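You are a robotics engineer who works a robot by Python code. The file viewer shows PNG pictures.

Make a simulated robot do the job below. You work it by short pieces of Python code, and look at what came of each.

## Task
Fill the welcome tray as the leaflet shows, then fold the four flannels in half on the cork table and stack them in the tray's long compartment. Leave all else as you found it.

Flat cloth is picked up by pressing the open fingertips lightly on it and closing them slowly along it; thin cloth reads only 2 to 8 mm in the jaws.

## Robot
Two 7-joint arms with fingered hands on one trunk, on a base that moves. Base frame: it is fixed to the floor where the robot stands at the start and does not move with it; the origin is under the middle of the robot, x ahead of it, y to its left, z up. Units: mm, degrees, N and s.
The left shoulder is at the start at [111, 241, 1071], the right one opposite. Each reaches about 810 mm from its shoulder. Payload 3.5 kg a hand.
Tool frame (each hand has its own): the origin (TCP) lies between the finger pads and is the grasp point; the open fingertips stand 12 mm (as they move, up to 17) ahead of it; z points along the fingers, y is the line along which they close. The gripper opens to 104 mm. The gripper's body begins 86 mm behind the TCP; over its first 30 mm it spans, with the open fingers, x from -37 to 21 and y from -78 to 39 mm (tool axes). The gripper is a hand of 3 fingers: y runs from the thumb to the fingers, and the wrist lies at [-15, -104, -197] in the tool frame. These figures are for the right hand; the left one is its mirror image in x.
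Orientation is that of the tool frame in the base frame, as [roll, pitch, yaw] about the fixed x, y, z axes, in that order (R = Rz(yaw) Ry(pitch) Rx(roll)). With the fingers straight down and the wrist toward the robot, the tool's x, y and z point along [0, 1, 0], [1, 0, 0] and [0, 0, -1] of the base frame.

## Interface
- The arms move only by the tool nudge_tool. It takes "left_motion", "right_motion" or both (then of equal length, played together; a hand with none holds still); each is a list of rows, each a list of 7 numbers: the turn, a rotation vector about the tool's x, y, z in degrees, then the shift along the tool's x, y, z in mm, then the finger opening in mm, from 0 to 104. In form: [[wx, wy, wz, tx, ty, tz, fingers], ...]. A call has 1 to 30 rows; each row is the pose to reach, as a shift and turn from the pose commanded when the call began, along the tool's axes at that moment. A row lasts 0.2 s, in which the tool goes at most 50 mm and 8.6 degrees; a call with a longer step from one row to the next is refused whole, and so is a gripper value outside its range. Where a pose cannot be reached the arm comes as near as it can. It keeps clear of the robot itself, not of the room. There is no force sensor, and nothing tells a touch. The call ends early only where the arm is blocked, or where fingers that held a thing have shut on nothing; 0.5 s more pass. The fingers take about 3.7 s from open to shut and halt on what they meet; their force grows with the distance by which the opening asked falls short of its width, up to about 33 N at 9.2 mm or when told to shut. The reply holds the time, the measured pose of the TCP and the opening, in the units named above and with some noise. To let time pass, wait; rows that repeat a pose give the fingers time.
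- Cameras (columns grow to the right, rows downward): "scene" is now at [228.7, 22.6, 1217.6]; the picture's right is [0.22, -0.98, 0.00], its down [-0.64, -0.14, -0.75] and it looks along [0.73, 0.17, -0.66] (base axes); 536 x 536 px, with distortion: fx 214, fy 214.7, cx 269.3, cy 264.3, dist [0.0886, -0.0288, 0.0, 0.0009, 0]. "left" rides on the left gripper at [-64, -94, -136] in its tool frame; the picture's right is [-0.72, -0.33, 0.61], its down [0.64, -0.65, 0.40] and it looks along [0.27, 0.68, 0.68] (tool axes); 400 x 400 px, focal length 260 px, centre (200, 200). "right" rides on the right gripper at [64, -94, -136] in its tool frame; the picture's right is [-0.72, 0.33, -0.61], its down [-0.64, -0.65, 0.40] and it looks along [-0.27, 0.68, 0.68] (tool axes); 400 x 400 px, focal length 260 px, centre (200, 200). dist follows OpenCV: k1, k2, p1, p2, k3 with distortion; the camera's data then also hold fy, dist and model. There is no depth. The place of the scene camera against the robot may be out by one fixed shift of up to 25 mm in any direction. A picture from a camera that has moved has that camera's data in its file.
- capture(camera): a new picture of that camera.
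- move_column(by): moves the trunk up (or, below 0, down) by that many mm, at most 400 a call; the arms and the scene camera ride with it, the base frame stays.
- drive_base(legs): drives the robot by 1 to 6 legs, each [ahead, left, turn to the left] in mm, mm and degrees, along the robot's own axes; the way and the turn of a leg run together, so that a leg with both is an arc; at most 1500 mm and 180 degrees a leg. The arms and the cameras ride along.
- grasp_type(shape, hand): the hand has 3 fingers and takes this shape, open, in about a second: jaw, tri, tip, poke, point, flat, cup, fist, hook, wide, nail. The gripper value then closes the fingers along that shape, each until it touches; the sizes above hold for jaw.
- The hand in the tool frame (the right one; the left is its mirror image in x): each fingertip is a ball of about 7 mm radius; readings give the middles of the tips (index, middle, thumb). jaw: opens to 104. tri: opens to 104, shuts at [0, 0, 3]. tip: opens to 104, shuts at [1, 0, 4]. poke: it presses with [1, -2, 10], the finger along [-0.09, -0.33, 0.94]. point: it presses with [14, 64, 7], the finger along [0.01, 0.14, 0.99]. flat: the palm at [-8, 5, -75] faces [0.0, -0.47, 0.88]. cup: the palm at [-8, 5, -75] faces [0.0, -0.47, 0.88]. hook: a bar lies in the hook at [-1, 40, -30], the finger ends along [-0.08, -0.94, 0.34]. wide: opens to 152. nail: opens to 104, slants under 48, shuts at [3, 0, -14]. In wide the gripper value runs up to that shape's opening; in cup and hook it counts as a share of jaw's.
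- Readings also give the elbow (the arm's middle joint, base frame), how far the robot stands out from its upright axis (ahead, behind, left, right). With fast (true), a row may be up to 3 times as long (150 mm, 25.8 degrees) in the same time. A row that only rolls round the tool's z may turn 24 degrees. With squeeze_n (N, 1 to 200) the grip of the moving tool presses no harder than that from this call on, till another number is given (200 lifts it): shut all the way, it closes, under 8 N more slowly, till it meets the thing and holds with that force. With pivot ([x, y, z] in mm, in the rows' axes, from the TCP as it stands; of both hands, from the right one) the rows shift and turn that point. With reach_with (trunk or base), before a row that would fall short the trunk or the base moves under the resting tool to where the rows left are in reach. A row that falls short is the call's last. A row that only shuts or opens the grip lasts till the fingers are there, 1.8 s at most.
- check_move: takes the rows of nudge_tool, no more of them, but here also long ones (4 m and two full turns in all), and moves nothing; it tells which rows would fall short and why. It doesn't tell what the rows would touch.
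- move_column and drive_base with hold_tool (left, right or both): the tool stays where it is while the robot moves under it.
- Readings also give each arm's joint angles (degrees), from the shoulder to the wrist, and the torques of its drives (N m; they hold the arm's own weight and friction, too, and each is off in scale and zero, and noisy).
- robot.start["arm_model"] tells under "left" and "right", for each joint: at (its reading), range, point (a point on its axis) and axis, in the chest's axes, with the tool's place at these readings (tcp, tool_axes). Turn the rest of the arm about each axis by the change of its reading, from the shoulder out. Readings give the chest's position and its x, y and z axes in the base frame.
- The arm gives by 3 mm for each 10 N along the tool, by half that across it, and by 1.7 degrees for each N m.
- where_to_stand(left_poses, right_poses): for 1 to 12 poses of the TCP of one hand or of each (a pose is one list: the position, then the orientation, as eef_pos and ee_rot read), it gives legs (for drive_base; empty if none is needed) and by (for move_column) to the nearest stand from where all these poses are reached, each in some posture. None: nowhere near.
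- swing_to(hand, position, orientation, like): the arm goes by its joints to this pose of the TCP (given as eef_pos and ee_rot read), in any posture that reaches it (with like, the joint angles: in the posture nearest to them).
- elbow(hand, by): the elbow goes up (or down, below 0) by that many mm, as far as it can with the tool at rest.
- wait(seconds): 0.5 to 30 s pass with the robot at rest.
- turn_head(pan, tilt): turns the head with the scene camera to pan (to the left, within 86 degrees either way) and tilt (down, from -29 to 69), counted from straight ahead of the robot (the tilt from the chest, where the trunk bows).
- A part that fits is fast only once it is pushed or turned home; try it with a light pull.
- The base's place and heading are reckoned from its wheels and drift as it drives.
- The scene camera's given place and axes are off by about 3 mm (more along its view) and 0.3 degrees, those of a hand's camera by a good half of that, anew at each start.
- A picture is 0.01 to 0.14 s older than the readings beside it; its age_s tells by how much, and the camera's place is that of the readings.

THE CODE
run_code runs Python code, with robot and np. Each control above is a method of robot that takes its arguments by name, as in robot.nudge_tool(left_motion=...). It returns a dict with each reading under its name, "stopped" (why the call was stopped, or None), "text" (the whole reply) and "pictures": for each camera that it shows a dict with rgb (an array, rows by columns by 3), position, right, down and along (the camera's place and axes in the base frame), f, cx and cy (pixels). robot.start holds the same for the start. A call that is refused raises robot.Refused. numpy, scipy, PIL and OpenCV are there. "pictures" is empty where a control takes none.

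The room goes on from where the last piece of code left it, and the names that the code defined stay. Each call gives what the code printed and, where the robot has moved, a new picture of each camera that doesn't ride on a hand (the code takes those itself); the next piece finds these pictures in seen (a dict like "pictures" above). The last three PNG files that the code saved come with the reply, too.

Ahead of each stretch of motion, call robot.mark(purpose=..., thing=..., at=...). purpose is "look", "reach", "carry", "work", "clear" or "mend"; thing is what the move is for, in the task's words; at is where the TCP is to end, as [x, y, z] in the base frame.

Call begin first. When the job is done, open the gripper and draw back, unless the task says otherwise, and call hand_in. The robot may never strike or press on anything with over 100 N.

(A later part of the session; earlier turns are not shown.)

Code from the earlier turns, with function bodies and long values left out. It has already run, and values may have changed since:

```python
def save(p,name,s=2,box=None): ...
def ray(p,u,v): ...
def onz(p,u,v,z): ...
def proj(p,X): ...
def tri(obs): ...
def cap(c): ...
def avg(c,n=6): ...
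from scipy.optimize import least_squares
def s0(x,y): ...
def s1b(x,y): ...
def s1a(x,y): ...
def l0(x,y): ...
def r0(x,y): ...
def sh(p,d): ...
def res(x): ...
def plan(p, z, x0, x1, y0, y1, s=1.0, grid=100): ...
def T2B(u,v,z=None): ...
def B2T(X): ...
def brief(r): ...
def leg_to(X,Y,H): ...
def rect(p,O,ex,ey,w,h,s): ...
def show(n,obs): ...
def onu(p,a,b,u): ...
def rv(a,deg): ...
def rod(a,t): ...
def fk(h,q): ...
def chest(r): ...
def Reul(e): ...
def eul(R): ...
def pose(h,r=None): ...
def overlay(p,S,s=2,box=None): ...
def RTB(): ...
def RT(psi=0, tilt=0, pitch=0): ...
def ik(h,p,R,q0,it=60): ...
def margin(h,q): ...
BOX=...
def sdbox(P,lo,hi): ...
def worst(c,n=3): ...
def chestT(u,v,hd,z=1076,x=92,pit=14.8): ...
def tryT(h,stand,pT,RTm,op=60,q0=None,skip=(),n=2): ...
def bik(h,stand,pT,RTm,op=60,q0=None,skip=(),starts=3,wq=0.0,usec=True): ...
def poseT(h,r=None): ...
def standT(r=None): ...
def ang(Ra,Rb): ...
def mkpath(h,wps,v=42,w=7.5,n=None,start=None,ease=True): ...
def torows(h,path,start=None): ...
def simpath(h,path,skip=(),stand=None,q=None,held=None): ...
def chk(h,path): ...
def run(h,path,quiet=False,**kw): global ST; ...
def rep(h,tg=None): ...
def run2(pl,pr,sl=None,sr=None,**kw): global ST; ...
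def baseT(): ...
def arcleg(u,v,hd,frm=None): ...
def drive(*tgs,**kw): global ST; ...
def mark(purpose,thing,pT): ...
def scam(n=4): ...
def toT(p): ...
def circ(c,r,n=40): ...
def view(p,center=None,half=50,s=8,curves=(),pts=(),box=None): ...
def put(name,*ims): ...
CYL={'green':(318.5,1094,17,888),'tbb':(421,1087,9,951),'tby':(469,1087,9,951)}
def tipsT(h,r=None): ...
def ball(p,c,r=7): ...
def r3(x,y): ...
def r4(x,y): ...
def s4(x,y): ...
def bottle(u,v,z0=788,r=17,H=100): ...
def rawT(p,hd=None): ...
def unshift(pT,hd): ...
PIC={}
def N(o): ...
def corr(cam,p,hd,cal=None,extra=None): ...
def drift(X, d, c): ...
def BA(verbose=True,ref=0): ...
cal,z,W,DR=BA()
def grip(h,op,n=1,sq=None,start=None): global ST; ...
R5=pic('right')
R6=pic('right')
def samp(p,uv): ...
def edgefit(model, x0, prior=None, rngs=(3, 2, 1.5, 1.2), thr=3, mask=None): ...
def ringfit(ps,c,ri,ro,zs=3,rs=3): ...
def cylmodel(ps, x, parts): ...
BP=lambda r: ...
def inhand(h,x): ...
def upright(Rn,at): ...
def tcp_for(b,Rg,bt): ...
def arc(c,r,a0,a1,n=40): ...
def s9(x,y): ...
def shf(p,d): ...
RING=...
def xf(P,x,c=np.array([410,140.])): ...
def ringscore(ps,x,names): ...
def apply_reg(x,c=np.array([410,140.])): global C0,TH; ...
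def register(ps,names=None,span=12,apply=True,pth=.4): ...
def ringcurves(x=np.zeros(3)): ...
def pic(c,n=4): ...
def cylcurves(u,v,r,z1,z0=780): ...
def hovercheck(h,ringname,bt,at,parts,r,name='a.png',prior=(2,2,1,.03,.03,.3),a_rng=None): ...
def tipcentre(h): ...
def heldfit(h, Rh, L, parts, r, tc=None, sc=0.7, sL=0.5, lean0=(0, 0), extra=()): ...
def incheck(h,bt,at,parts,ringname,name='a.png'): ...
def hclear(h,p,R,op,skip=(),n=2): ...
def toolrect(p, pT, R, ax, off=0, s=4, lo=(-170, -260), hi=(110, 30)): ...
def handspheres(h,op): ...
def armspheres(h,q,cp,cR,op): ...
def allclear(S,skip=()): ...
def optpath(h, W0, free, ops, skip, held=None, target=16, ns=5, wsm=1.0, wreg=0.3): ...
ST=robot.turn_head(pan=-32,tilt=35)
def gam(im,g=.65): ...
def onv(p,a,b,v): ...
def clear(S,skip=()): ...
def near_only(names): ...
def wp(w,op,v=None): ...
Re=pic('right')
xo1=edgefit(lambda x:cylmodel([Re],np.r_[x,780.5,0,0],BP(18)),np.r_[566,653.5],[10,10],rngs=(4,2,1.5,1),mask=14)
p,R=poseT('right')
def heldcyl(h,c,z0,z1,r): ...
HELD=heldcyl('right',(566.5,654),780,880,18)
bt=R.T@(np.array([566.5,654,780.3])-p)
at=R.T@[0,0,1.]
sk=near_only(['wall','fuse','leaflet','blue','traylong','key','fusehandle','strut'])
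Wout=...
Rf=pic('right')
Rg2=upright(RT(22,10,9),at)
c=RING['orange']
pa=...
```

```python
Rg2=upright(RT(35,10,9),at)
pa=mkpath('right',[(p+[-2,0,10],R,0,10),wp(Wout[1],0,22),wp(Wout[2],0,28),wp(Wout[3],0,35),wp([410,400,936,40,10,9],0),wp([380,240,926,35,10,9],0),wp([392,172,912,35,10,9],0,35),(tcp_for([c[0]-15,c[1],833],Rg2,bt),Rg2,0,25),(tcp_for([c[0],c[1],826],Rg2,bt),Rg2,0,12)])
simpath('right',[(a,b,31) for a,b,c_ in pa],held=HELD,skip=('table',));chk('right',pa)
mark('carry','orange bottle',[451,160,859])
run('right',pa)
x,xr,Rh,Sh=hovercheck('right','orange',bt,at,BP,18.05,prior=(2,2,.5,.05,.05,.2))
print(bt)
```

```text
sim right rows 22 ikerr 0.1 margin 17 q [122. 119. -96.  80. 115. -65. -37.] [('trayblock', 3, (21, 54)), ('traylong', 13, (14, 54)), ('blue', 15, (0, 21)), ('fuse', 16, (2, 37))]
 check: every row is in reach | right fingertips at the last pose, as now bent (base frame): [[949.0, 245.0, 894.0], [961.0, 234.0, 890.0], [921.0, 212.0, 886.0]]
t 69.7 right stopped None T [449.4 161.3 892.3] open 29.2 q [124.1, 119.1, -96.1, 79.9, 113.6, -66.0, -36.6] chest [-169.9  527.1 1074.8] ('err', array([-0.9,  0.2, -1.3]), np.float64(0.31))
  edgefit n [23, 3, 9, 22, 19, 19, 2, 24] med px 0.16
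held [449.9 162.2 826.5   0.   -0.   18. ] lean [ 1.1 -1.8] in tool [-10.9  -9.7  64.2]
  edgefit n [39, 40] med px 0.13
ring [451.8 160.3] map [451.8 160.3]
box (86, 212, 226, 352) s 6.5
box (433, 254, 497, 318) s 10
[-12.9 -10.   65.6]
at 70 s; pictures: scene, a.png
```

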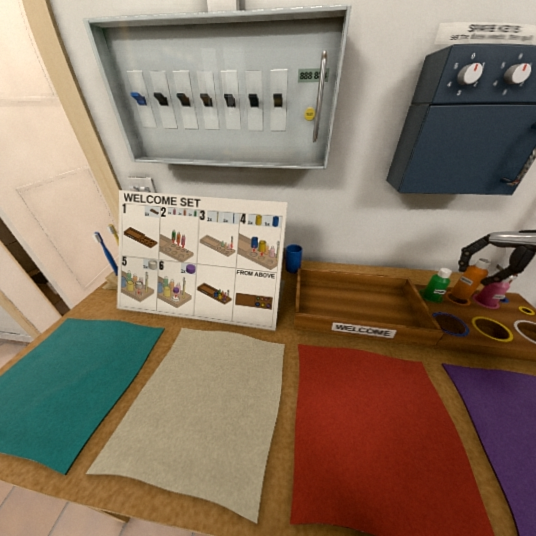

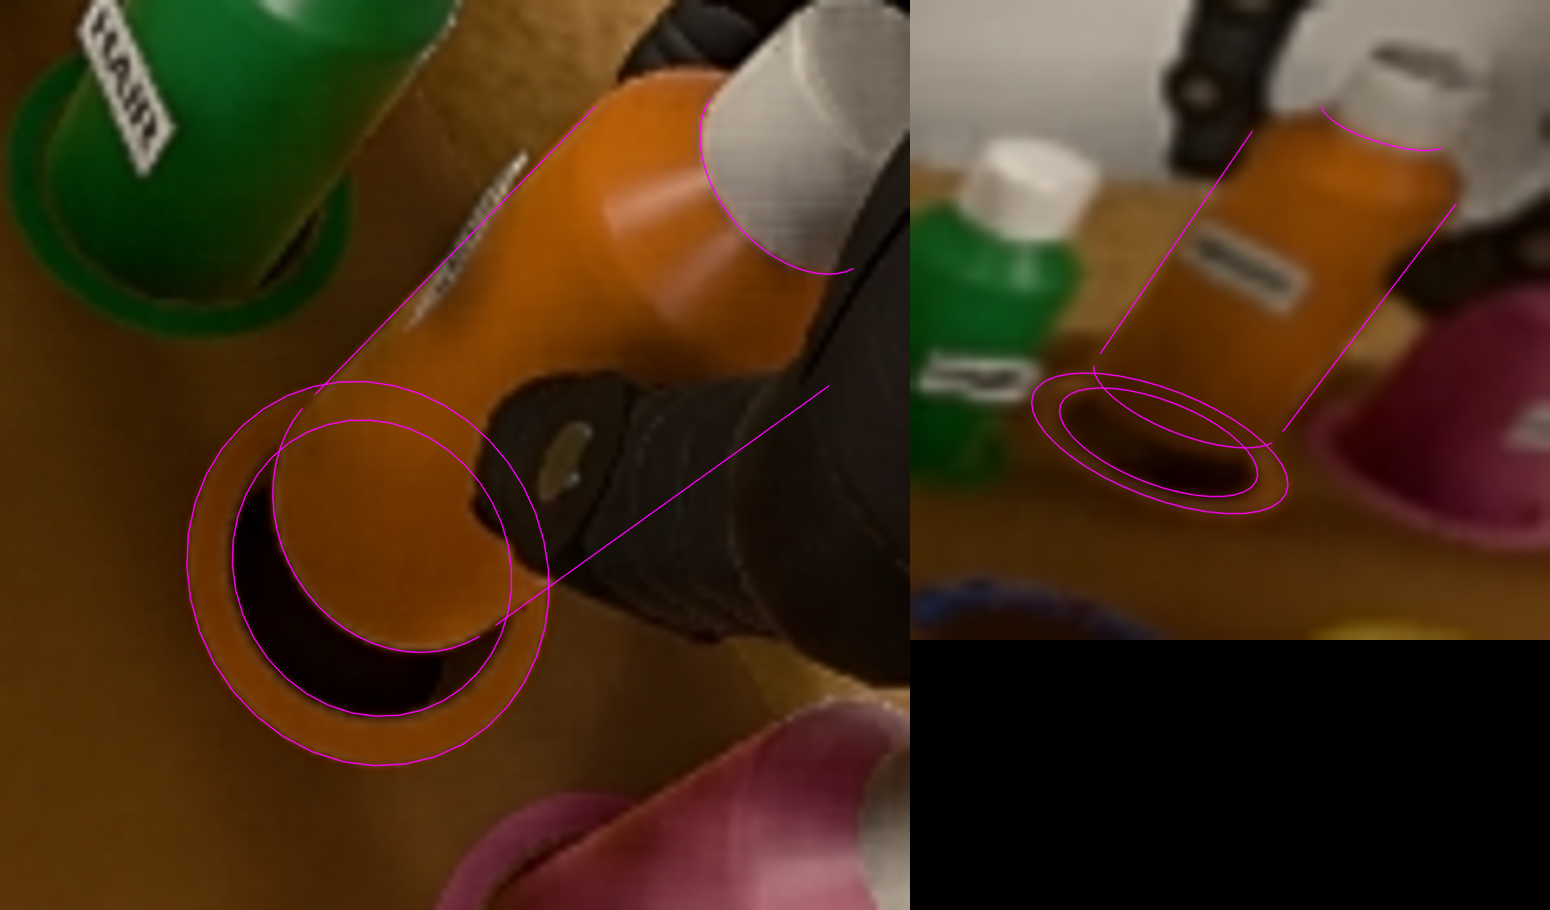

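```python
x2=heldfit('right',Rh,63.6,lambda r:[('side',r,3,72),('near',r,1.,0)],18.05,lean0=(.02,-.03))
xm=(x[:5]+x2)/2
bt,at=inhand('right',xm);Rg2=upright(RT(35,10,9),at);c=np.r_[451.8,160.3];print(bt,xm)
pa=mkpath('right',[(tcp_for([c[0],c[1],818],Rg2,bt),Rg2,0,5),(tcp_for([c[0],c[1],803],Rg2,bt),Rg2,0,6)])
run('right',pa)
Rh=incheck('right',bt,at,BP(18),'orange')
```

```text
edgefit n [23, 4, 9] med px 0.11
tipc [-3.9 -0.4  3.4] y [ 0.   1.6 63.6  0.  -0.  18.1] held [450.8 162.5 824.7] lean [ 0.5 -1.9] in tool [-11.5  -9.1  66. ]
[-11.2  -9.4  65.1] [450.4 162.4 825.6   0.   -0. ]
t 71.1 right stopped None T [450.4 162.  870. ] open 29.2 q [124.3, 119.9, -99.9, 81.4, 112.7, -62.0, -38.1] chest [-169.9  527.1 1074.8] ('err', array([0.6, 0.6, 0.3]), np.float64(0.15))
box (90, 209, 230, 349) s 6
at 71 s; pictures: scene, a.png
```

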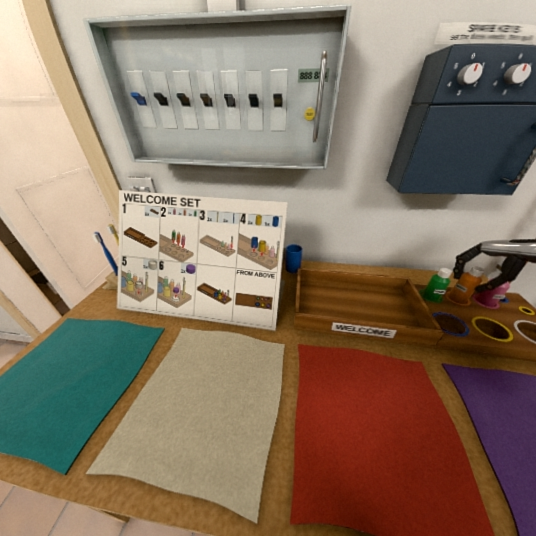

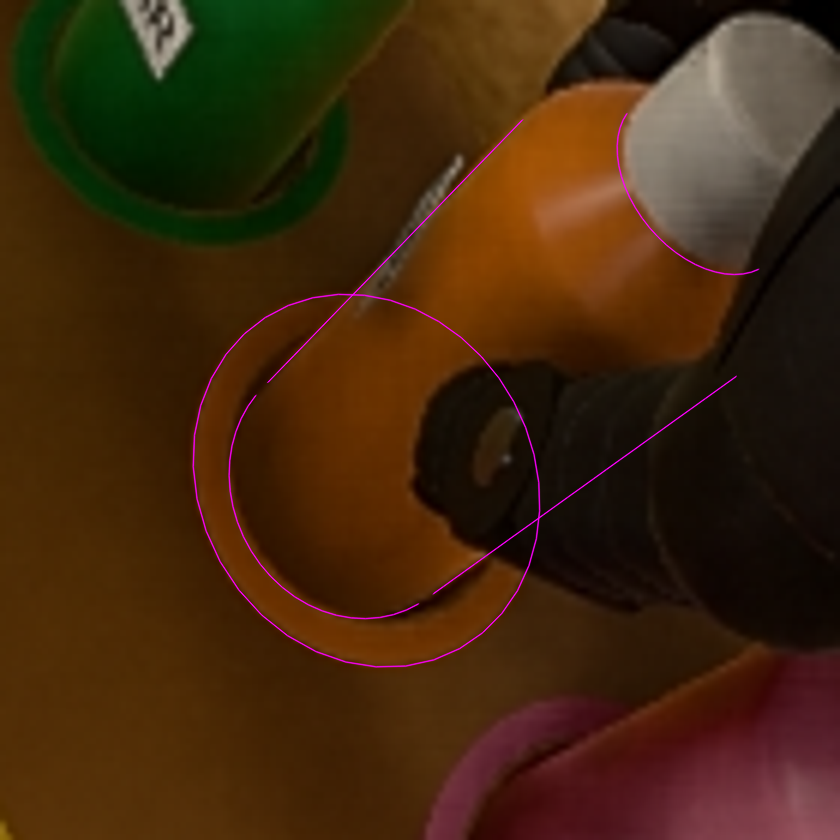

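```python
def Rz(a): return rv([0,0,1],a)
def about(da,z,op,v=None): 
    Rr=Rz(da)@Rg2;return (tcp_for([c[0],c[1],z],Rr,bt),Rr,op)+((v,) if v else ())
pa=mkpath('right',[about(6,792,0,6)],w=3)
run('right',pa)
mark('work','orange bottle',tcp_for([c[0],c[1],792],Rg2,bt))
grip('right',50)
pa=mkpath('right',[about(-18,792,50),about(-42,792,48)])
simpath('right',pa);run('right',pa)
Rh=pic('right');Sh=pic('scene')
put('a.png',gam(view(Rh,[452,160,830],90,5)),gam(view(Sh,[452,160,840],50,9)))
```

```text
t 72.2 right stopped None T [449.5 161.3 859.9] open 29.2 q [126.8, 117.6, -103.0, 75.8, 117.0, -66.0, -47.6] chest [-170.2  527.3 1074.9] ('err', array([-0.3,  0.1,  1.2]), np.float64(0.22))
t 73.6 right stopped None T [449.2 160.8 858.9] open 49.0 q [126.8, 117.7, -103.1, 75.8, 117.0, -66.0, -47.5] chest [-170.   527.1 1074.8] 
 tips [[5.7, 31.9, 3.6], [-10.7, 32.1, 4.7], [-0.7, -33.2, 3.5]]
 sim right rows 8 ikerr 0.1 margin 21 q [ 98. 126. -95. 109.  66. -37.  46.] [('green', 14, (0, 0)), ('greencap', 21, (0, 0)), ('pink', 22, (0, 20)), ('pinkcap', 25, (0, 23))]
t 75.6 right stopped None T [451.6 162.1 858.7] open 48.4 q [110.4, 126.7, -99.0, 108.6, 64.0, -44.1, 40.8] chest [-170.3  527.  1075.7] ('err', array([ 0.5, -0.3, -0. ]), np.float64(0.23))
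box (81, 180, 261, 360) s 5
box (413, 239, 513, 339) s 9
at 76 s; pictures: scene, a.png
```

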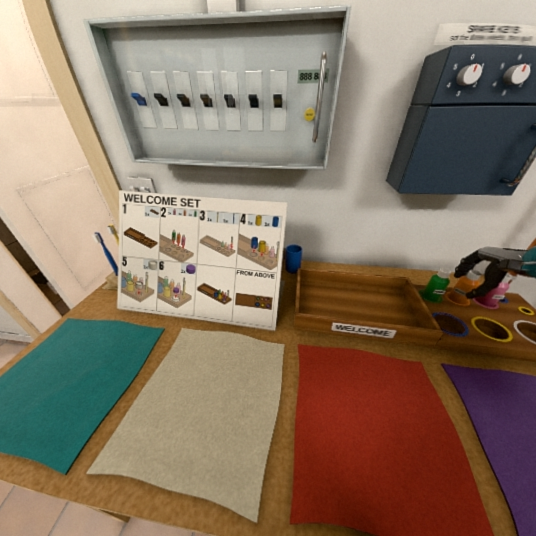

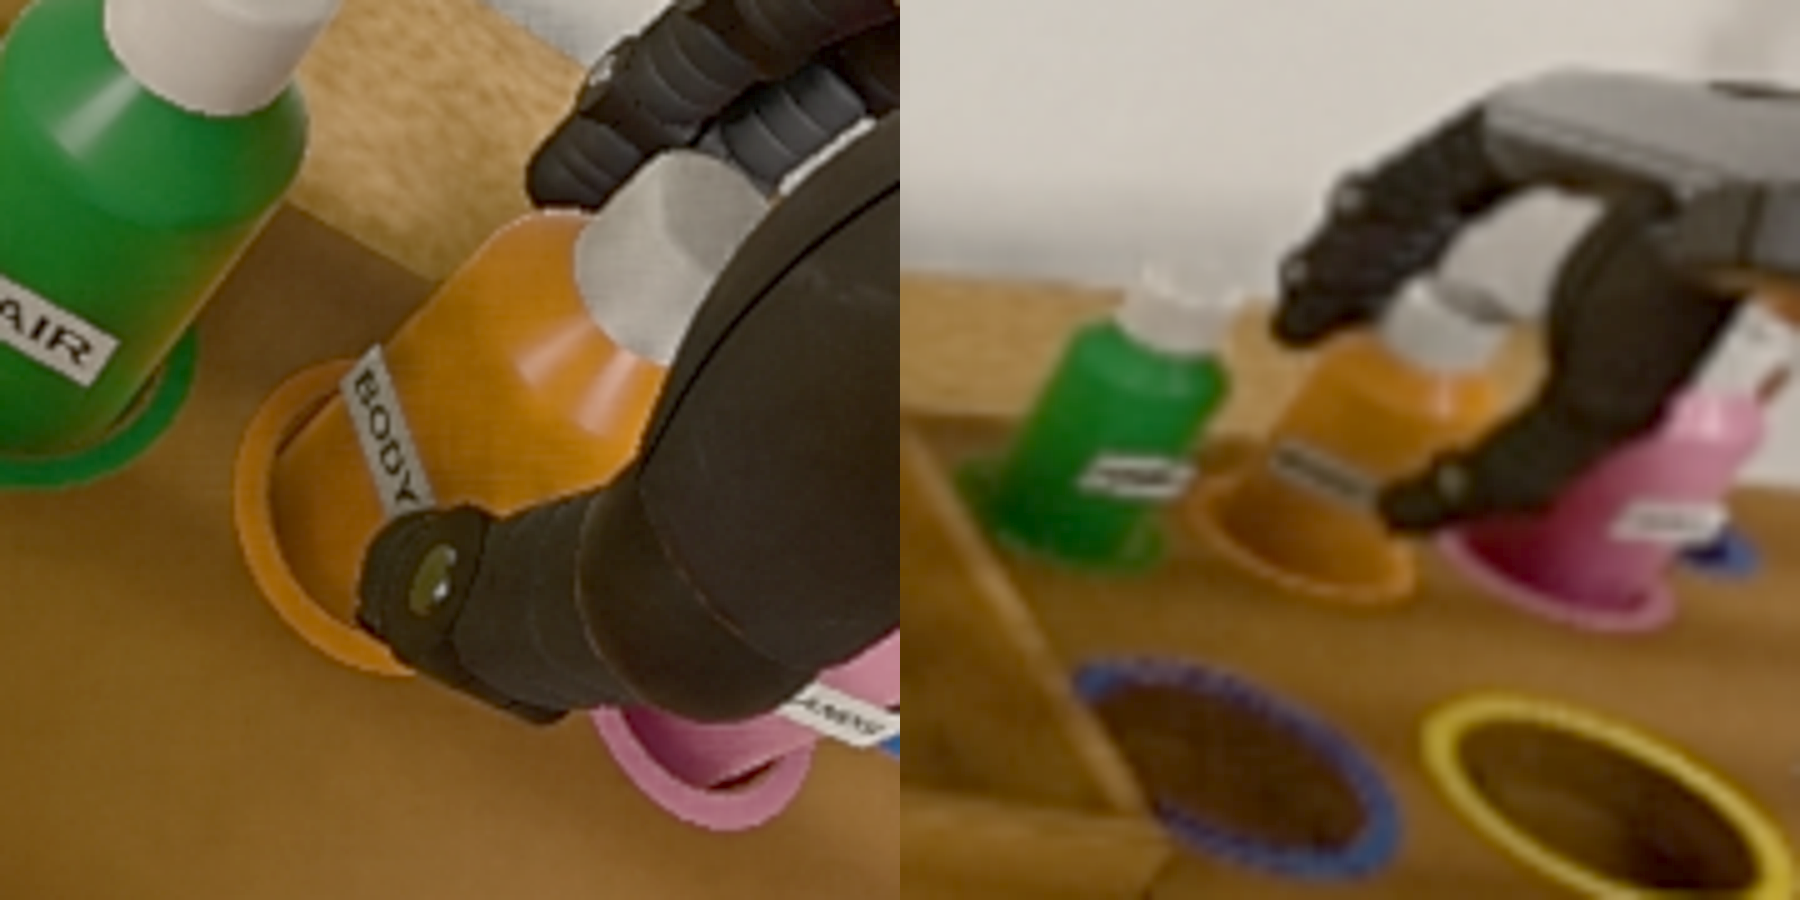

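```python
a_=onz(Rh,81+378/5,180+345/5,842);b_=onz(Rh,81+436/5,180+507/5,842);d_=b_-a_;lab=np.degrees(np.arctan2(d_[1],d_[0]))-90;lab%=360;print('label azimuth',lab)
turn=float(np.clip(180-lab,30,52))
grip('right',0,1,10)
pa=mkpath('right',[about(-42+turn/2,793.5,0),about(-42+turn,793,0)],w=6)
run('right',pa)
mark('clear','orange bottle',[450,161,925])
grip('right',48)
p,R=poseT('right')
run('right',mkpath('right',[(p+[0,0,45],R,50,25),(p+[-30,5,75],R,50)]))
CYL['orange']=(451.8,160.3,18,870);CYL['orangecap']=(451.8,160.3,11,894)
Rh=pic('right');Sh=pic('scene')
put('a.png',gam(view(Rh,box=(0,0,400,400),s=2.3)),gam(view(Sh,[452,160,840],50,9)))
```

```text
label azimuth 128.26615639487872
t 77.3 right stopped None T [451.6 162.3 858.6] open 30.8 q [110.4, 126.6, -98.9, 108.6, 64.2, -44.2, 40.6] chest [-170.3  526.9 1075.7] 
 tips [[6.1, 21.0, 4.1], [-11.3, 21.2, 3.1], [-0.7, -24.0, 2.2]]
t 79.8 right stopped None T [449.8 161.5 859.2] open 29.5 q [125.1, 115.6, -102.8, 72.4, 121.0, -68.3, -52.6] chest [-169.4  527.5 1073.2] ('err', array([ 0. ,  0.4, -0.5]), np.float64(0.26))
t 81.3 right stopped None T [449.8 161.6 859.5] open 46.6 q [125.1, 115.6, -102.7, 72.4, 120.9, -68.3, -52.4] chest [-169.5  527.6 1073.2] 
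 tips [[6.1, 31.0, 3.6], [-10.7, 31.5, 4.2], [-0.2, -31.8, 2.2]]
t 82.6 right stopped None T [419.2 166.3 934.8] open 48.8 q [119.7, 119.6, -85.8, 81.9, 116.8, -76.6, -41.4] chest [-169.6  527.6 1073.2] ('err', array([-0.5, -0.3,  0.3]), np.float64(0.1))
box (0, 0, 400, 400) s 2.3
box (414, 239, 514, 339) s 9
at 83 s; pictures: scene, a.png
```

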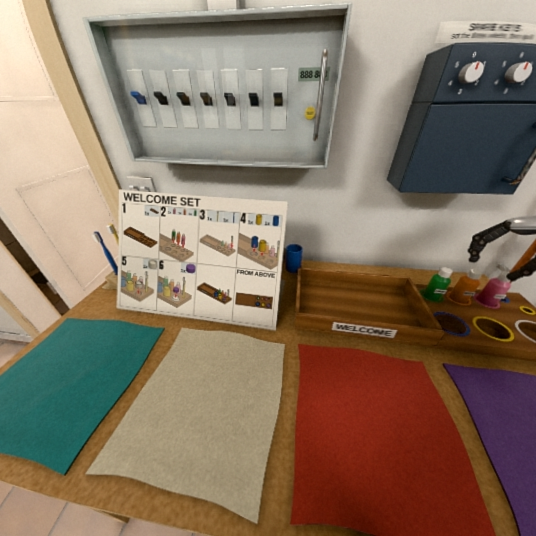

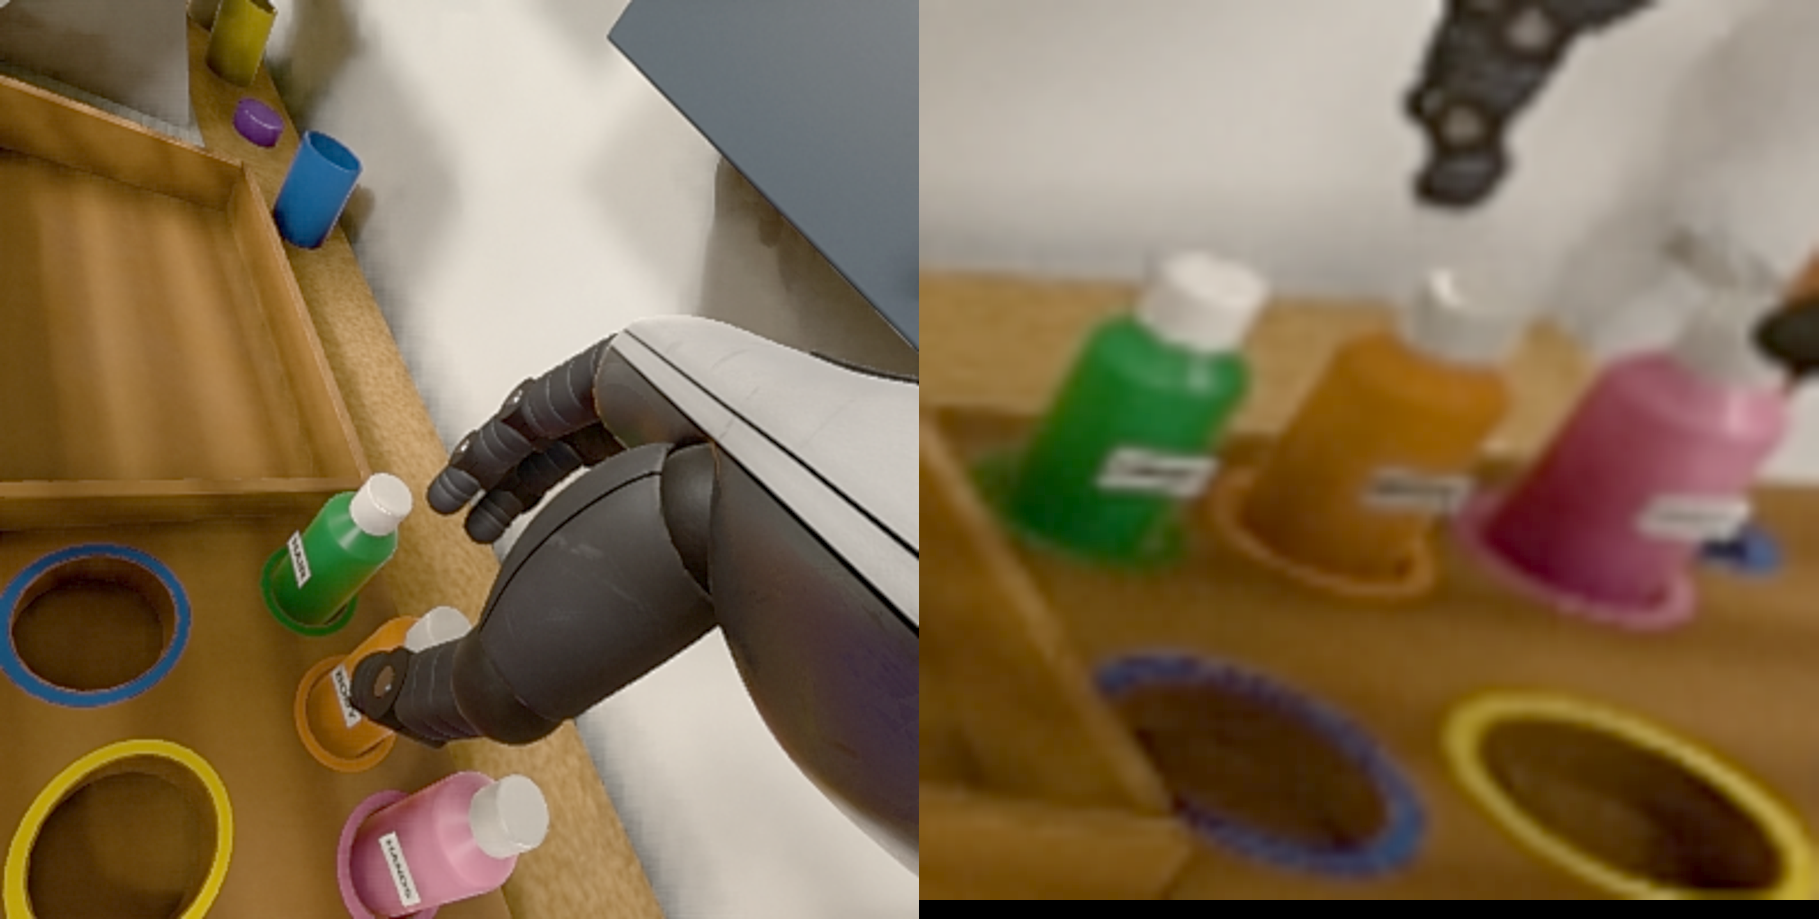

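```python
BOX['tbstand']=([386,1044,780],[496,1122,816]);CYL['tbb']=(413,1084,8,951);CYL['tby']=(463,1084,8,951)
pa=mkpath('right',[([330,300,975],RT(55,5,5),40),([225,640,1000],RT(90),36)])
simpath('right',pa);chk('right',pa)
mark('reach','blue toothbrush',[413,1084,886])
run('right',pa)
if not ST['stopped']:
    drive((-247,1085,0))
    ST=robot.turn_head(pan=0,tilt=35)
Rh=pic('right');Sh=pic('scene')
save(Rh,'a.png',3)
```

```text
sim right rows 14 ikerr 0.1 margin 9 q [110.  59. -69. 123.  96. -74.  17.] [('greencap', 44, (0, 9)), ('orangecap', 49, (0, 9)), ('keyhandle', 51, (0, 31)), ('green', 66, (0, 9))]
 check: every row is in reach | right fingertips at the last pose, as now bent (base frame): [[630.0, 693.0, 995.0], [646.0, 697.0, 995.0], [646.0, 631.0, 996.0]]
t 85.8 right stopped None T [223.7 639.8 998.9] open 37.4 q [113.5, 60.0, -73.5, 123.4, 97.3, -71.9, 16.9] chest [-170.4  526.8 1076. ] ('err', array([-1.3, -0.2, -1.1]), np.float64(0.36))
t 89.4 stopped None baseT [-245.8 1076.3   -1.6] L [  77.  1604.6  949.1] R [216.6 897.4 998.9]
at 91 s; pictures: scene, a.png
```

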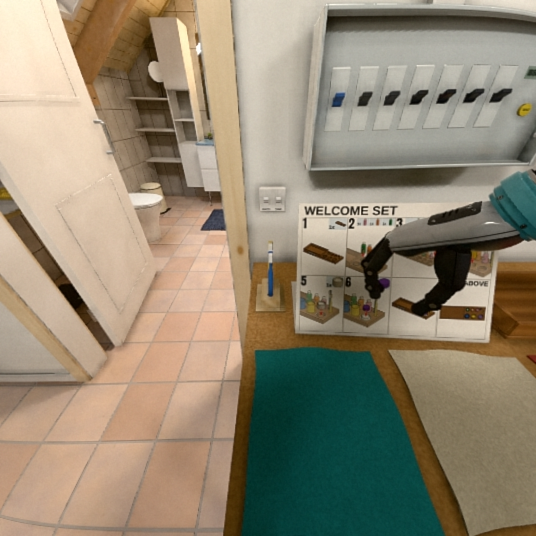

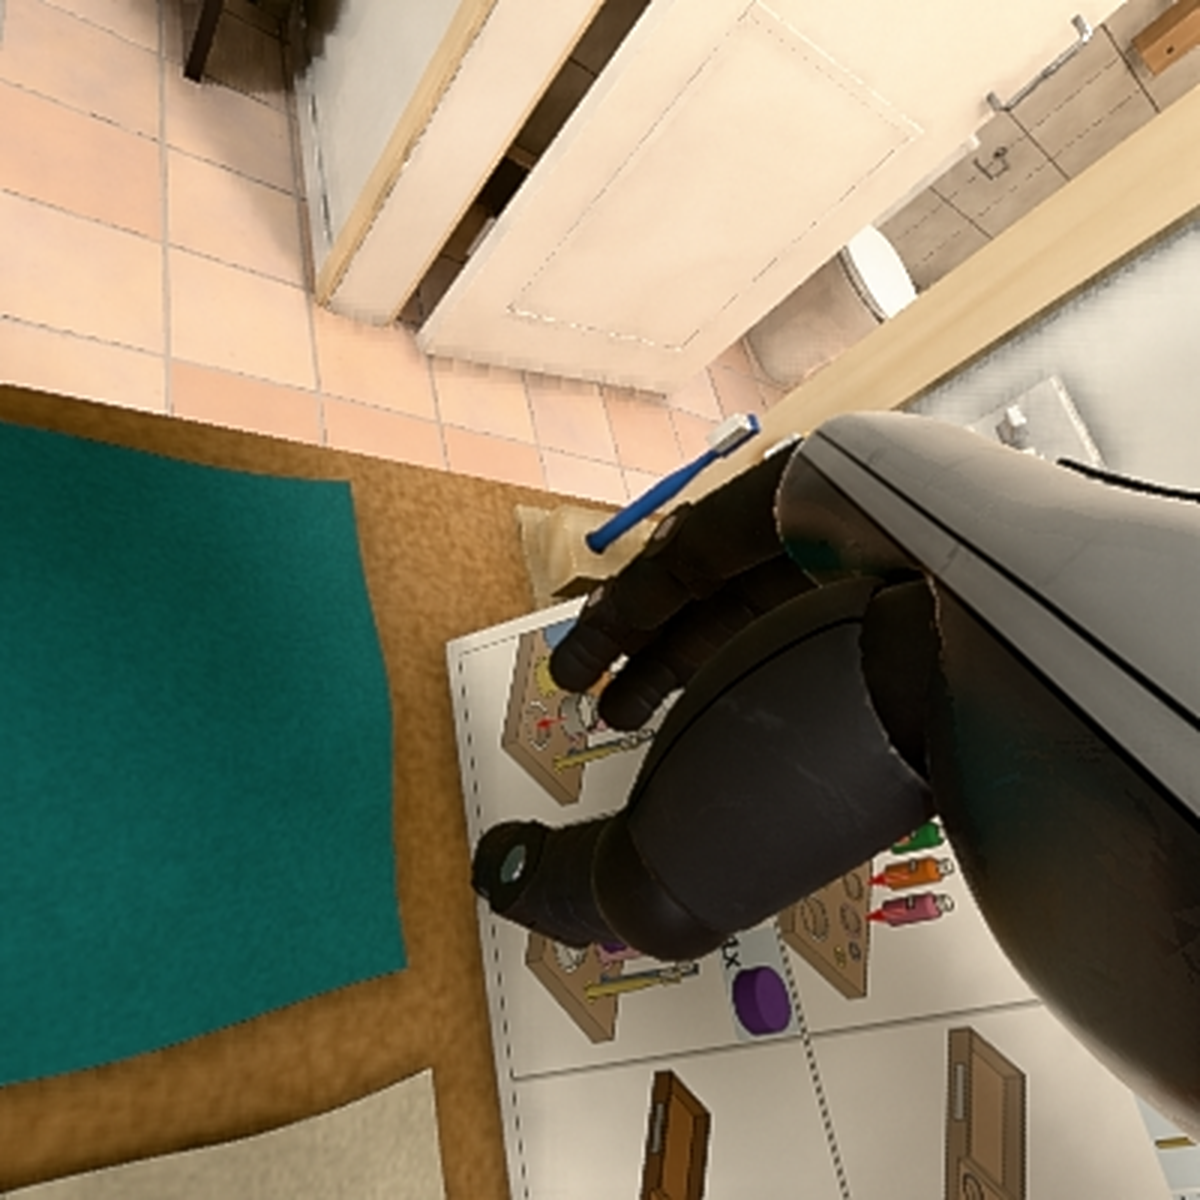

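```python
print('check',onz(R6,200/3,811/3,782),W['purTL'],onz(R6,79/3,748/3,782),W['redTR'])
MAP={n:W[n]+[-3.5,-1.7,0] for n in W}
def regpts(obs,apply=True):
    c=np.mean([MAP[n][:2] for n,_,_,_ in obs],0)
    so=least_squares(lambda x:np.concatenate([proj(p,xf(MAP[n],x,c))-[u,v] for n,p,u,v in obs]+[[x[2]/2]]),np.zeros(3))
    with np.printoptions(precision=2): print('reg',so.x,'res',so.fun)
    if apply: apply_reg(so.x,c)
for n in ('tealTL','tealTR','crTL'): MAP[n][2]=782.5
regpts([('tealTL',Rh,350/3,481/3),('tealTR',Rh,407/3,967/3),('crTL',Rh,430/3,1068/3),('hole',Rh,596/3,543/3)])
Rh=pic('right');Sh=pic('scene');print(baseT())
def to_canon(name):
    cam,s,p,hd=PIC[name];q=corr(cam,p,0);d,cn=DR[s]
    # stand 2 reckoning -> map
    X=np.array([420,1086,850.]);return shf(q,X-drift(X,d,cn)+[-3.5,-1.7,0])
R3k=to_canon('R3');R4k=to_canon('R4');R5k=shf(R5,R4k['position']-corr('right',PIC['R4'][2],0)['position'])
TB=lambda r:[('side',r,35,85)]
res={}
for n,u0 in (('blue',415),('yellow',465)):
    ps=[R3k,R4k,R5k]+([Rh] if n=='blue' else [])
    x=edgefit(lambda x:cylmodel(ps,np.r_[x[:2],785,x[2:4]],TB(x[4])),np.r_[u0,1084,0,0,6.5],[5,5,.05,.05,1],rngs=(3,2,1.5,1));print(n,x,x[2:4]*57.3);res[n]=x
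def axis(x,h): return np.r_[x[:2]+x[2:4]*h,785+h]
cv_=[circ(axis(x,h),x[4]) for x in res.values() for h in (30,85,100,115,135,165)]
put('a.png',view(R4k,box=(180,300,390,390),s=7,curves=cv_))
put('b.png',view(R3k,box=(80,50,190,170),s=7,curves=cv_),view(Rh,box=(180,120,280,200),s=7,curves=cv_))
```

```text
check [278.  264.7 782. ] [282.6 264.  782.7] [274.  304.6 782. ] [278.1 304.8 784.2]
reg [  3.44 -15.16  -1.81] res [-0.03  0.62 -0.14 -0.25  0.14 -0.04 -0.23 -0.12 -0.9 ]
[-252.4 1074.2    0.2]
  edgefit n [25, 25, 24, 25, 25, 25, 25, 25] med px 0.14
blue [ 417.  1084.6   -0.    -0.     5.9] [-0.2 -0.1]
  edgefit n [0, 24, 25, 25, 23, 25] med px 0.19
yellow [ 472.  1086.5   -0.     0.     6.4] [-0.1  0.4]
box (180, 300, 390, 390) s 7
box (80, 50, 190, 170) s 7
box (180, 120, 280, 200) s 7
at 91 s; pictures: a.png, b.png
```

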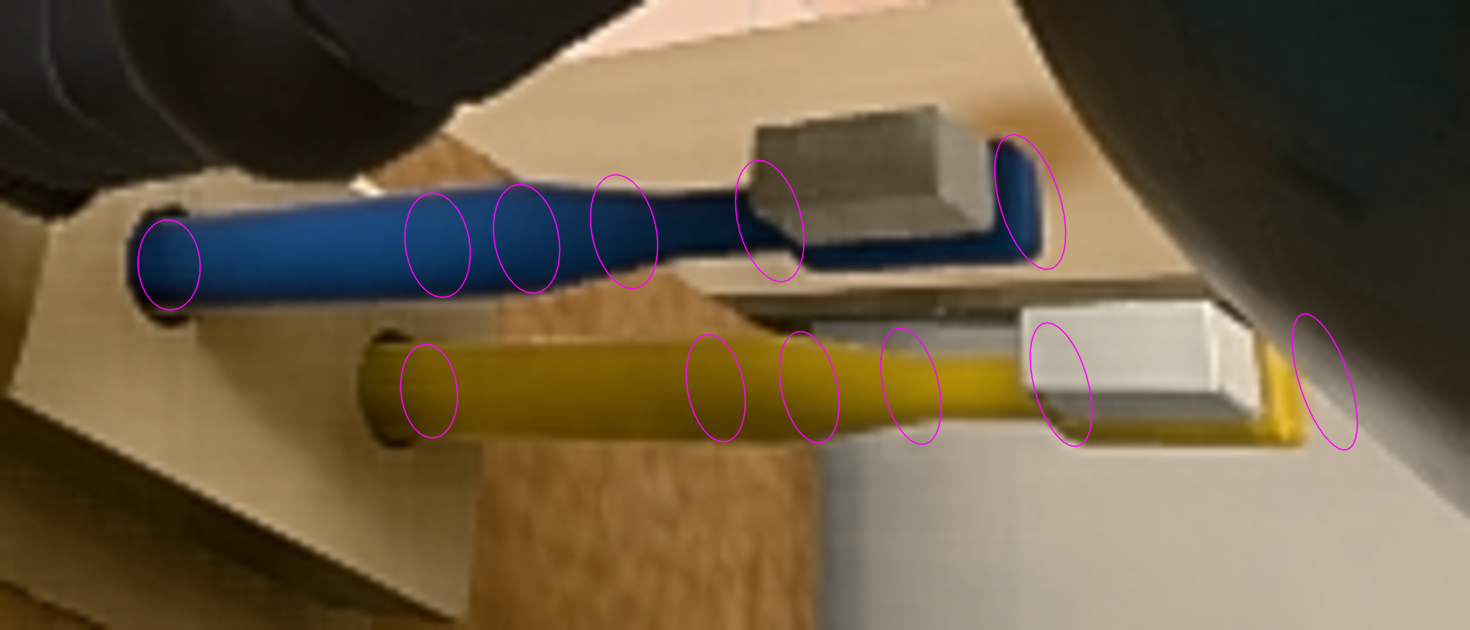

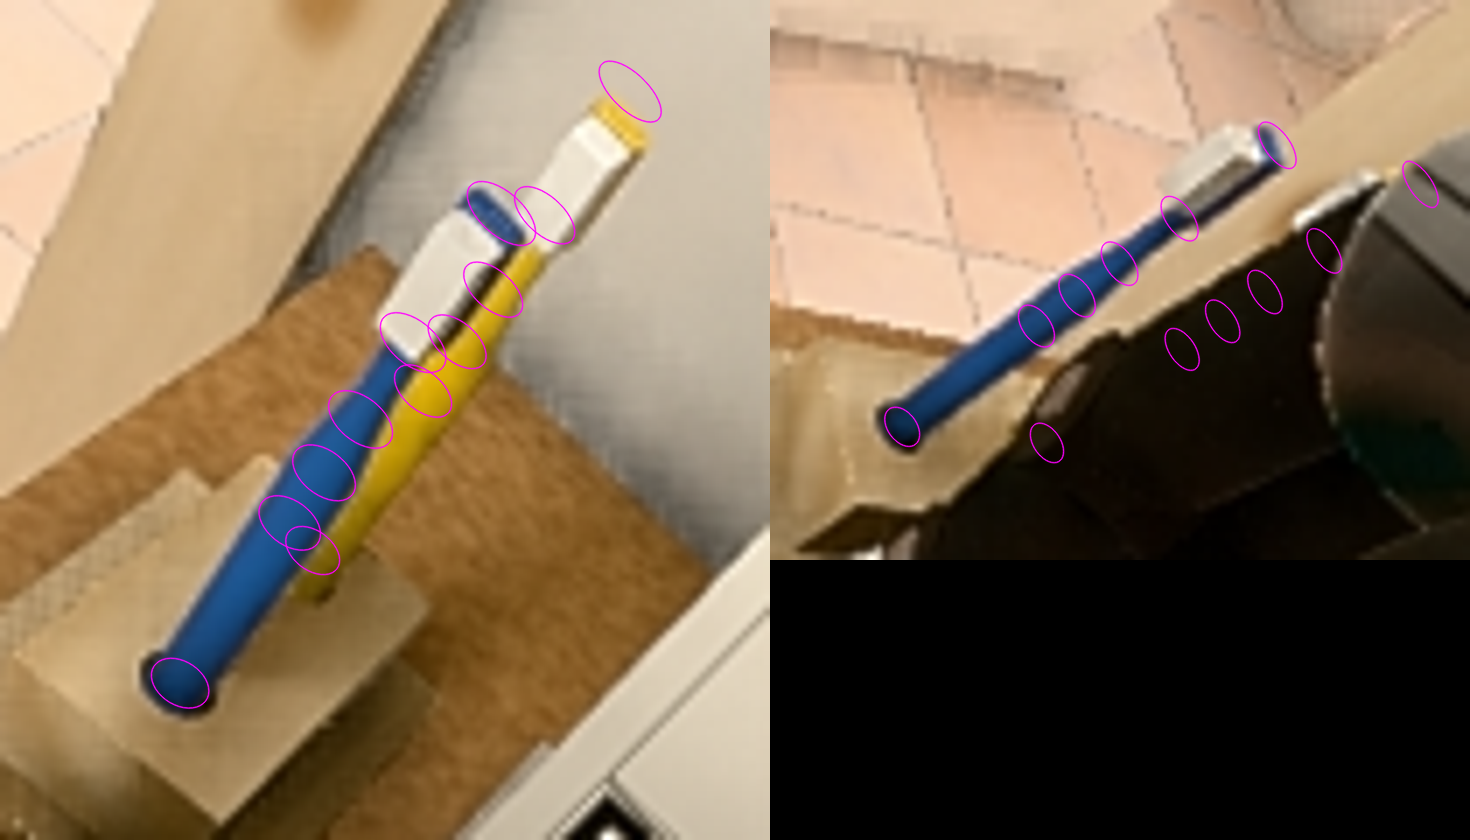

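```python
CYL['tbb']=(416,1084.5,7,951);CYL['tby']=(462,1084.5,7,951)
RBb=RT(55,-20);gb=np.array([416,1084.5,881])+RBb@[2,0,0]
RYy=RT(-25,20);gy=np.array([462,1084.5,881])+RYy@[-2,0,0]
print(bik('right',standT(),gb,RBb,36,skip=('tbb',),q0=ST['right_joint angles'],starts=1))
print(bik('left',standT(),gy,RYy,36,skip=('tbb','tby'),starts=3))
pr=mkpath('right',[([320,1050,985],RT(52,-15),36),(gb+RBb@[0,0,-60],RBb,36,30)])
simpath('right',pr);chk('right',pr)
pl=mkpath('left',[([200,1480,990],RT(-10,5),70),([300,1330,1000],RT(-25,15),40)])
simpath('left',pl);chk('left',pl)
pl2=mkpath('left',[([200,1480,990],RT(-10,5),70),([300,1330,1000],RT(-25,15),40),(gy+RYy@[0,0,-80],RYy,40),(gy,RYy,40)])
simpath('left',pl2);chk('left',pl2)
```

```text
(array([ 97.,  13., -78.,  77.,  57., -63.,   5.]), 0.0, 36, [('tby', 13, 9), ('leaflet', 24, 21)])
(array([101.,  -0., -83.,  55.,  48., -70.,  28.]), 0.0, 23, [('leaflet', 5, 29), ('tbstand', 51, 0)])
 sim right rows 10 ikerr 0.0 margin 22 q [109.  13. -85.  79.  67. -64.  10.] [('tbb', 10, (7, 9)), ('tby', 34, (9, 9)), ('leaflet', 38, (9, 19)), ('tbstand', 107, (9, 0))]
 check: every row is in reach | right fingertips at the last pose, as now bent (base frame): [[759.0, 1150.0, 931.0], [773.0, 1142.0, 937.0], [739.0, 1102.0, 934.0]]
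 sim left rows 11 ikerr 0.1 margin 18 q [-27. 126.  55. 117.  84. -59.  33.] [('tbb', 225, (10, 4)), ('tby', 244, (10, 4)), ('frame', 261, (10, 13)), ('tbstand', 262, (10, 0))]
 check: every row is in reach | left fingertips at the last pose, as now bent (base frame): [[678.0, 1321.0, 996.0], [684.0, 1337.0, 999.0], [569.0, 1363.0, 998.0]]
 sim left rows 22 ikerr 250.8 margin 0 q [-66. 147.  77.  98.  52. -49.  49.] [('leaflet', -20, (18, 27)), ('tbb', -14, (21, 22)), ('tby', 6, (21, 31)), ('tbstand', 51, (21, 0))]
 check: left hand would fall short: row 14, 15, 16, 17, 18, 19, 20, 21, 22 (row 14: joint 2 at its end (1 is at the shoulder); short by 20.0 mm and 0.0 degrees; another posture of the arm reaches the last pose; with reach_with the robot looks for a place from which the rows are in reach) | left fingertips at the last pose, as now bent (base frame): [[869.0, 1097.0, 876.0], [875.0, 1112.0, 881.0], [759.0, 1137.0, 879.0]]
at 91 s; pictures: scene
```

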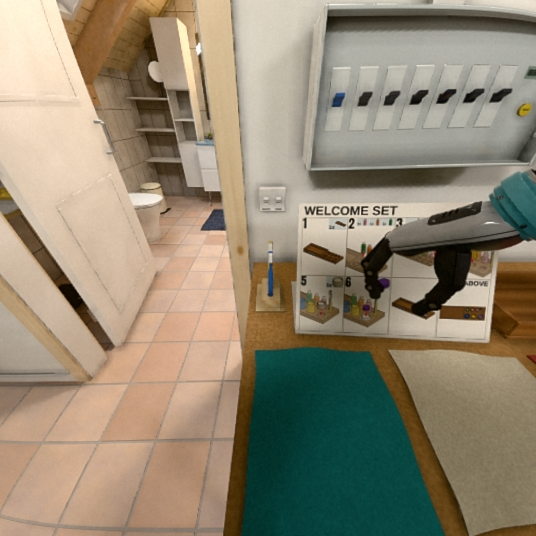

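```python
for psi,tl in ((-35,20),(-40,20),(-45,20),(-40,15)):
    R_=RT(psi,tl);print(psi,tl,bik('left',standT(),gy,R_,36,skip=('tbb','tby'),starts=1,q0=[101,0,-83,55,48,-70,28]))
pr=mkpath('right',[([320,1050,985],RT(52,-15),36),(gb+RBb@[0,0,-45],RBb,34,30)])
simpath('right',pr)
run('right',pr)
Rh=pic('right');Sh=pic('scene')
x=edgefit(lambda x:cylmodel([Rh,Sh],np.r_[x[:2],785,0,0],[('side',6.2,35,85),('full',7.7,30.4,0)]),np.r_[416,1084.5],[5,5],rngs=(3,2,1.5,1),mask=14);print(x)
cv_=[circ([x[0],x[1],z],6.2) for z in (815,870,885,920,950)]+[circ([462,1084.5,z],6.2) for z in (815,870,885,920,950)]
put('a.png',view(Rh,box=(80,150,330,400),s=4,curves=cv_),view(Sh,[416,1084,880],40,10,cv_))
```

```text
-35 20 (array([100.,   4., -80.,  59.,  51., -66.,  18.]), 0.0, 27, [('leaflet', 9, 28), ('tbstand', 51, 0)])
-40 20 (array([ 99.,   5., -79.,  60.,  53., -64.,  12.]), 0.0, 28, [('leaflet', 10, 28), ('tbstand', 51, 0)])
-45 20 (array([ 98.,   6., -78.,  61.,  55., -62.,   6.]), 0.0, 29, [('leaflet', 11, 28), ('tbstand', 51, 0)])
-40 15 (array([ 99.,   5., -78.,  58.,  58., -63.,  10.]), 0.0, 28, [('leaflet', 16, 28), ('tbstand', 51, 0)])
 sim right rows 10 ikerr 0.0 margin 22 q [107.  13. -85.  79.  65. -63.  10.] [('tbb', 6, (7, 9)), ('tby', 29, (9, 9)), ('leaflet', 34, (9, 20)), ('tbstand', 93, (9, 0))]
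t 93.1 right stopped None T [ 401.7 1094.6  922.9] open 35.2 q [108.3, 13.2, -87.2, 78.9, 66.9, -61.2, 10.4] chest [-159.8 1076.1 1076.2] ('err', array([-0.1,  0.1,  0.3]), np.float64(0.32))
  edgefit n [25, 25, 30, 25, 25, 39] med px 0.18
[ 415.9 1084.7]
box (80, 150, 330, 400) s 4
box (230, 235, 310, 315) s 10
at 93 s; pictures: scene, a.png
```

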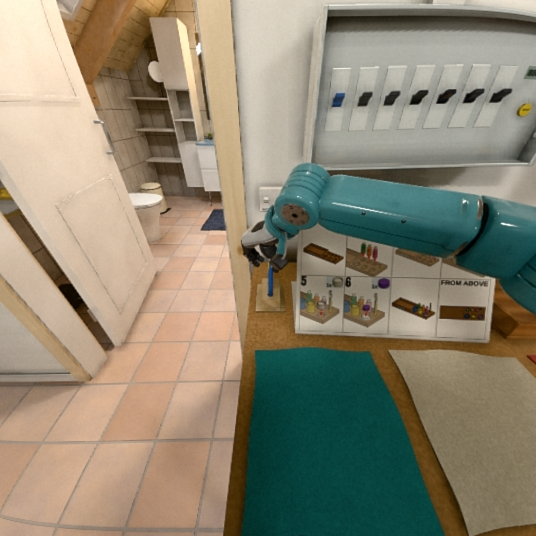

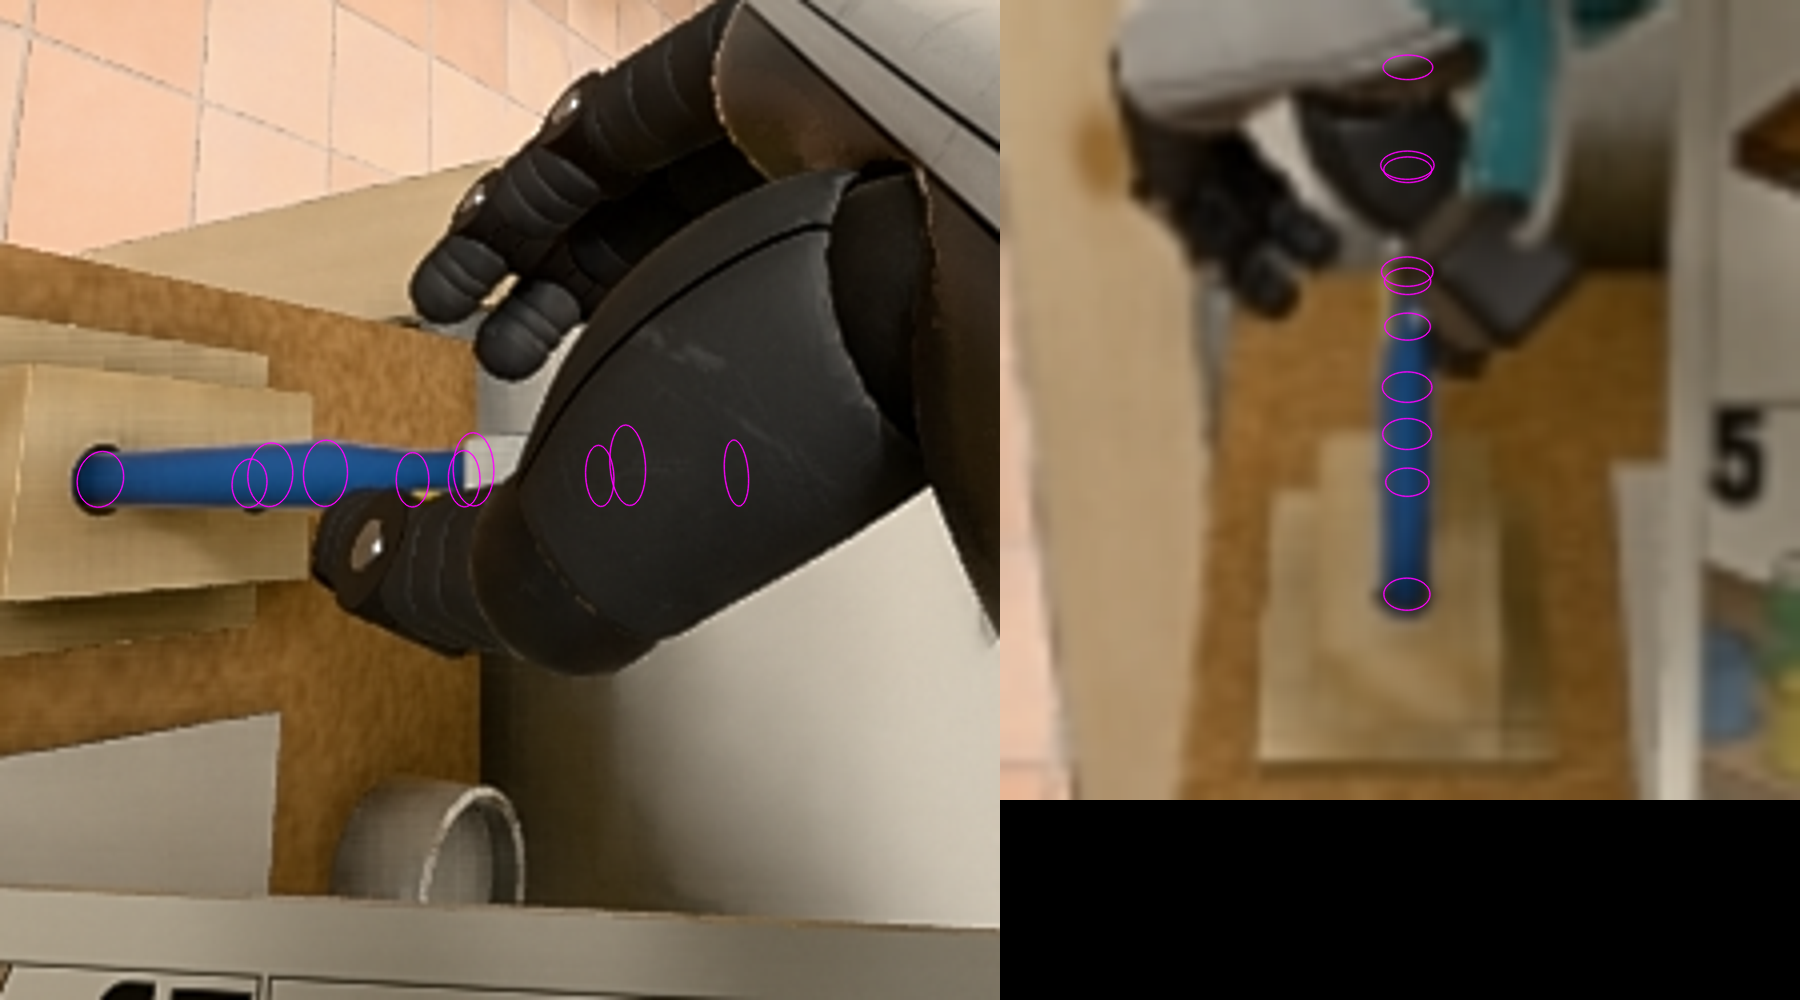

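```python
Rtb=Rh
gb=np.array([415.9,1084.7,877.5])-RBb@[-2,0.8,3.7]
run('right',mkpath('right',[(gb,RBb,28,16)]))
grip('right',0,1,10)
Rh=pic('right');Sh=pic('scene')
cv_=[circ([415.9,1084.7,z],6.2) for z in (815,870,885,920,950)]
put('a.png',view(Rh,box=(80,150,330,400),s=4,curves=cv_),view(Sh,[416,1084,880],40,10,cv_))
```

```text
t 94.6 right stopped None T [ 413.5 1085.4  879.9] open 27.8 q [105.2, 13.7, -90.6, 77.4, 64.2, -56.2, 10.4] chest [-159.4 1076.  1075.2] ('err', array([ 0.6, -0.4, -0.4]), np.float64(0.41))
t 96.5 right stopped None T [ 413.4 1085.7  880.2] open 5.2 q [105.2, 13.7, -90.6, 77.4, 64.2, -56.2, 10.4] chest [-159.3 1076.  1075.2] 
 tips [[5.8, 9.5, 4.5], [-10.9, 9.0, 3.9], [0.0, -10.9, 3.0]]
box (80, 150, 330, 400) s 4
box (230, 235, 310, 315) s 10
at 96 s; pictures: scene, a.png
```

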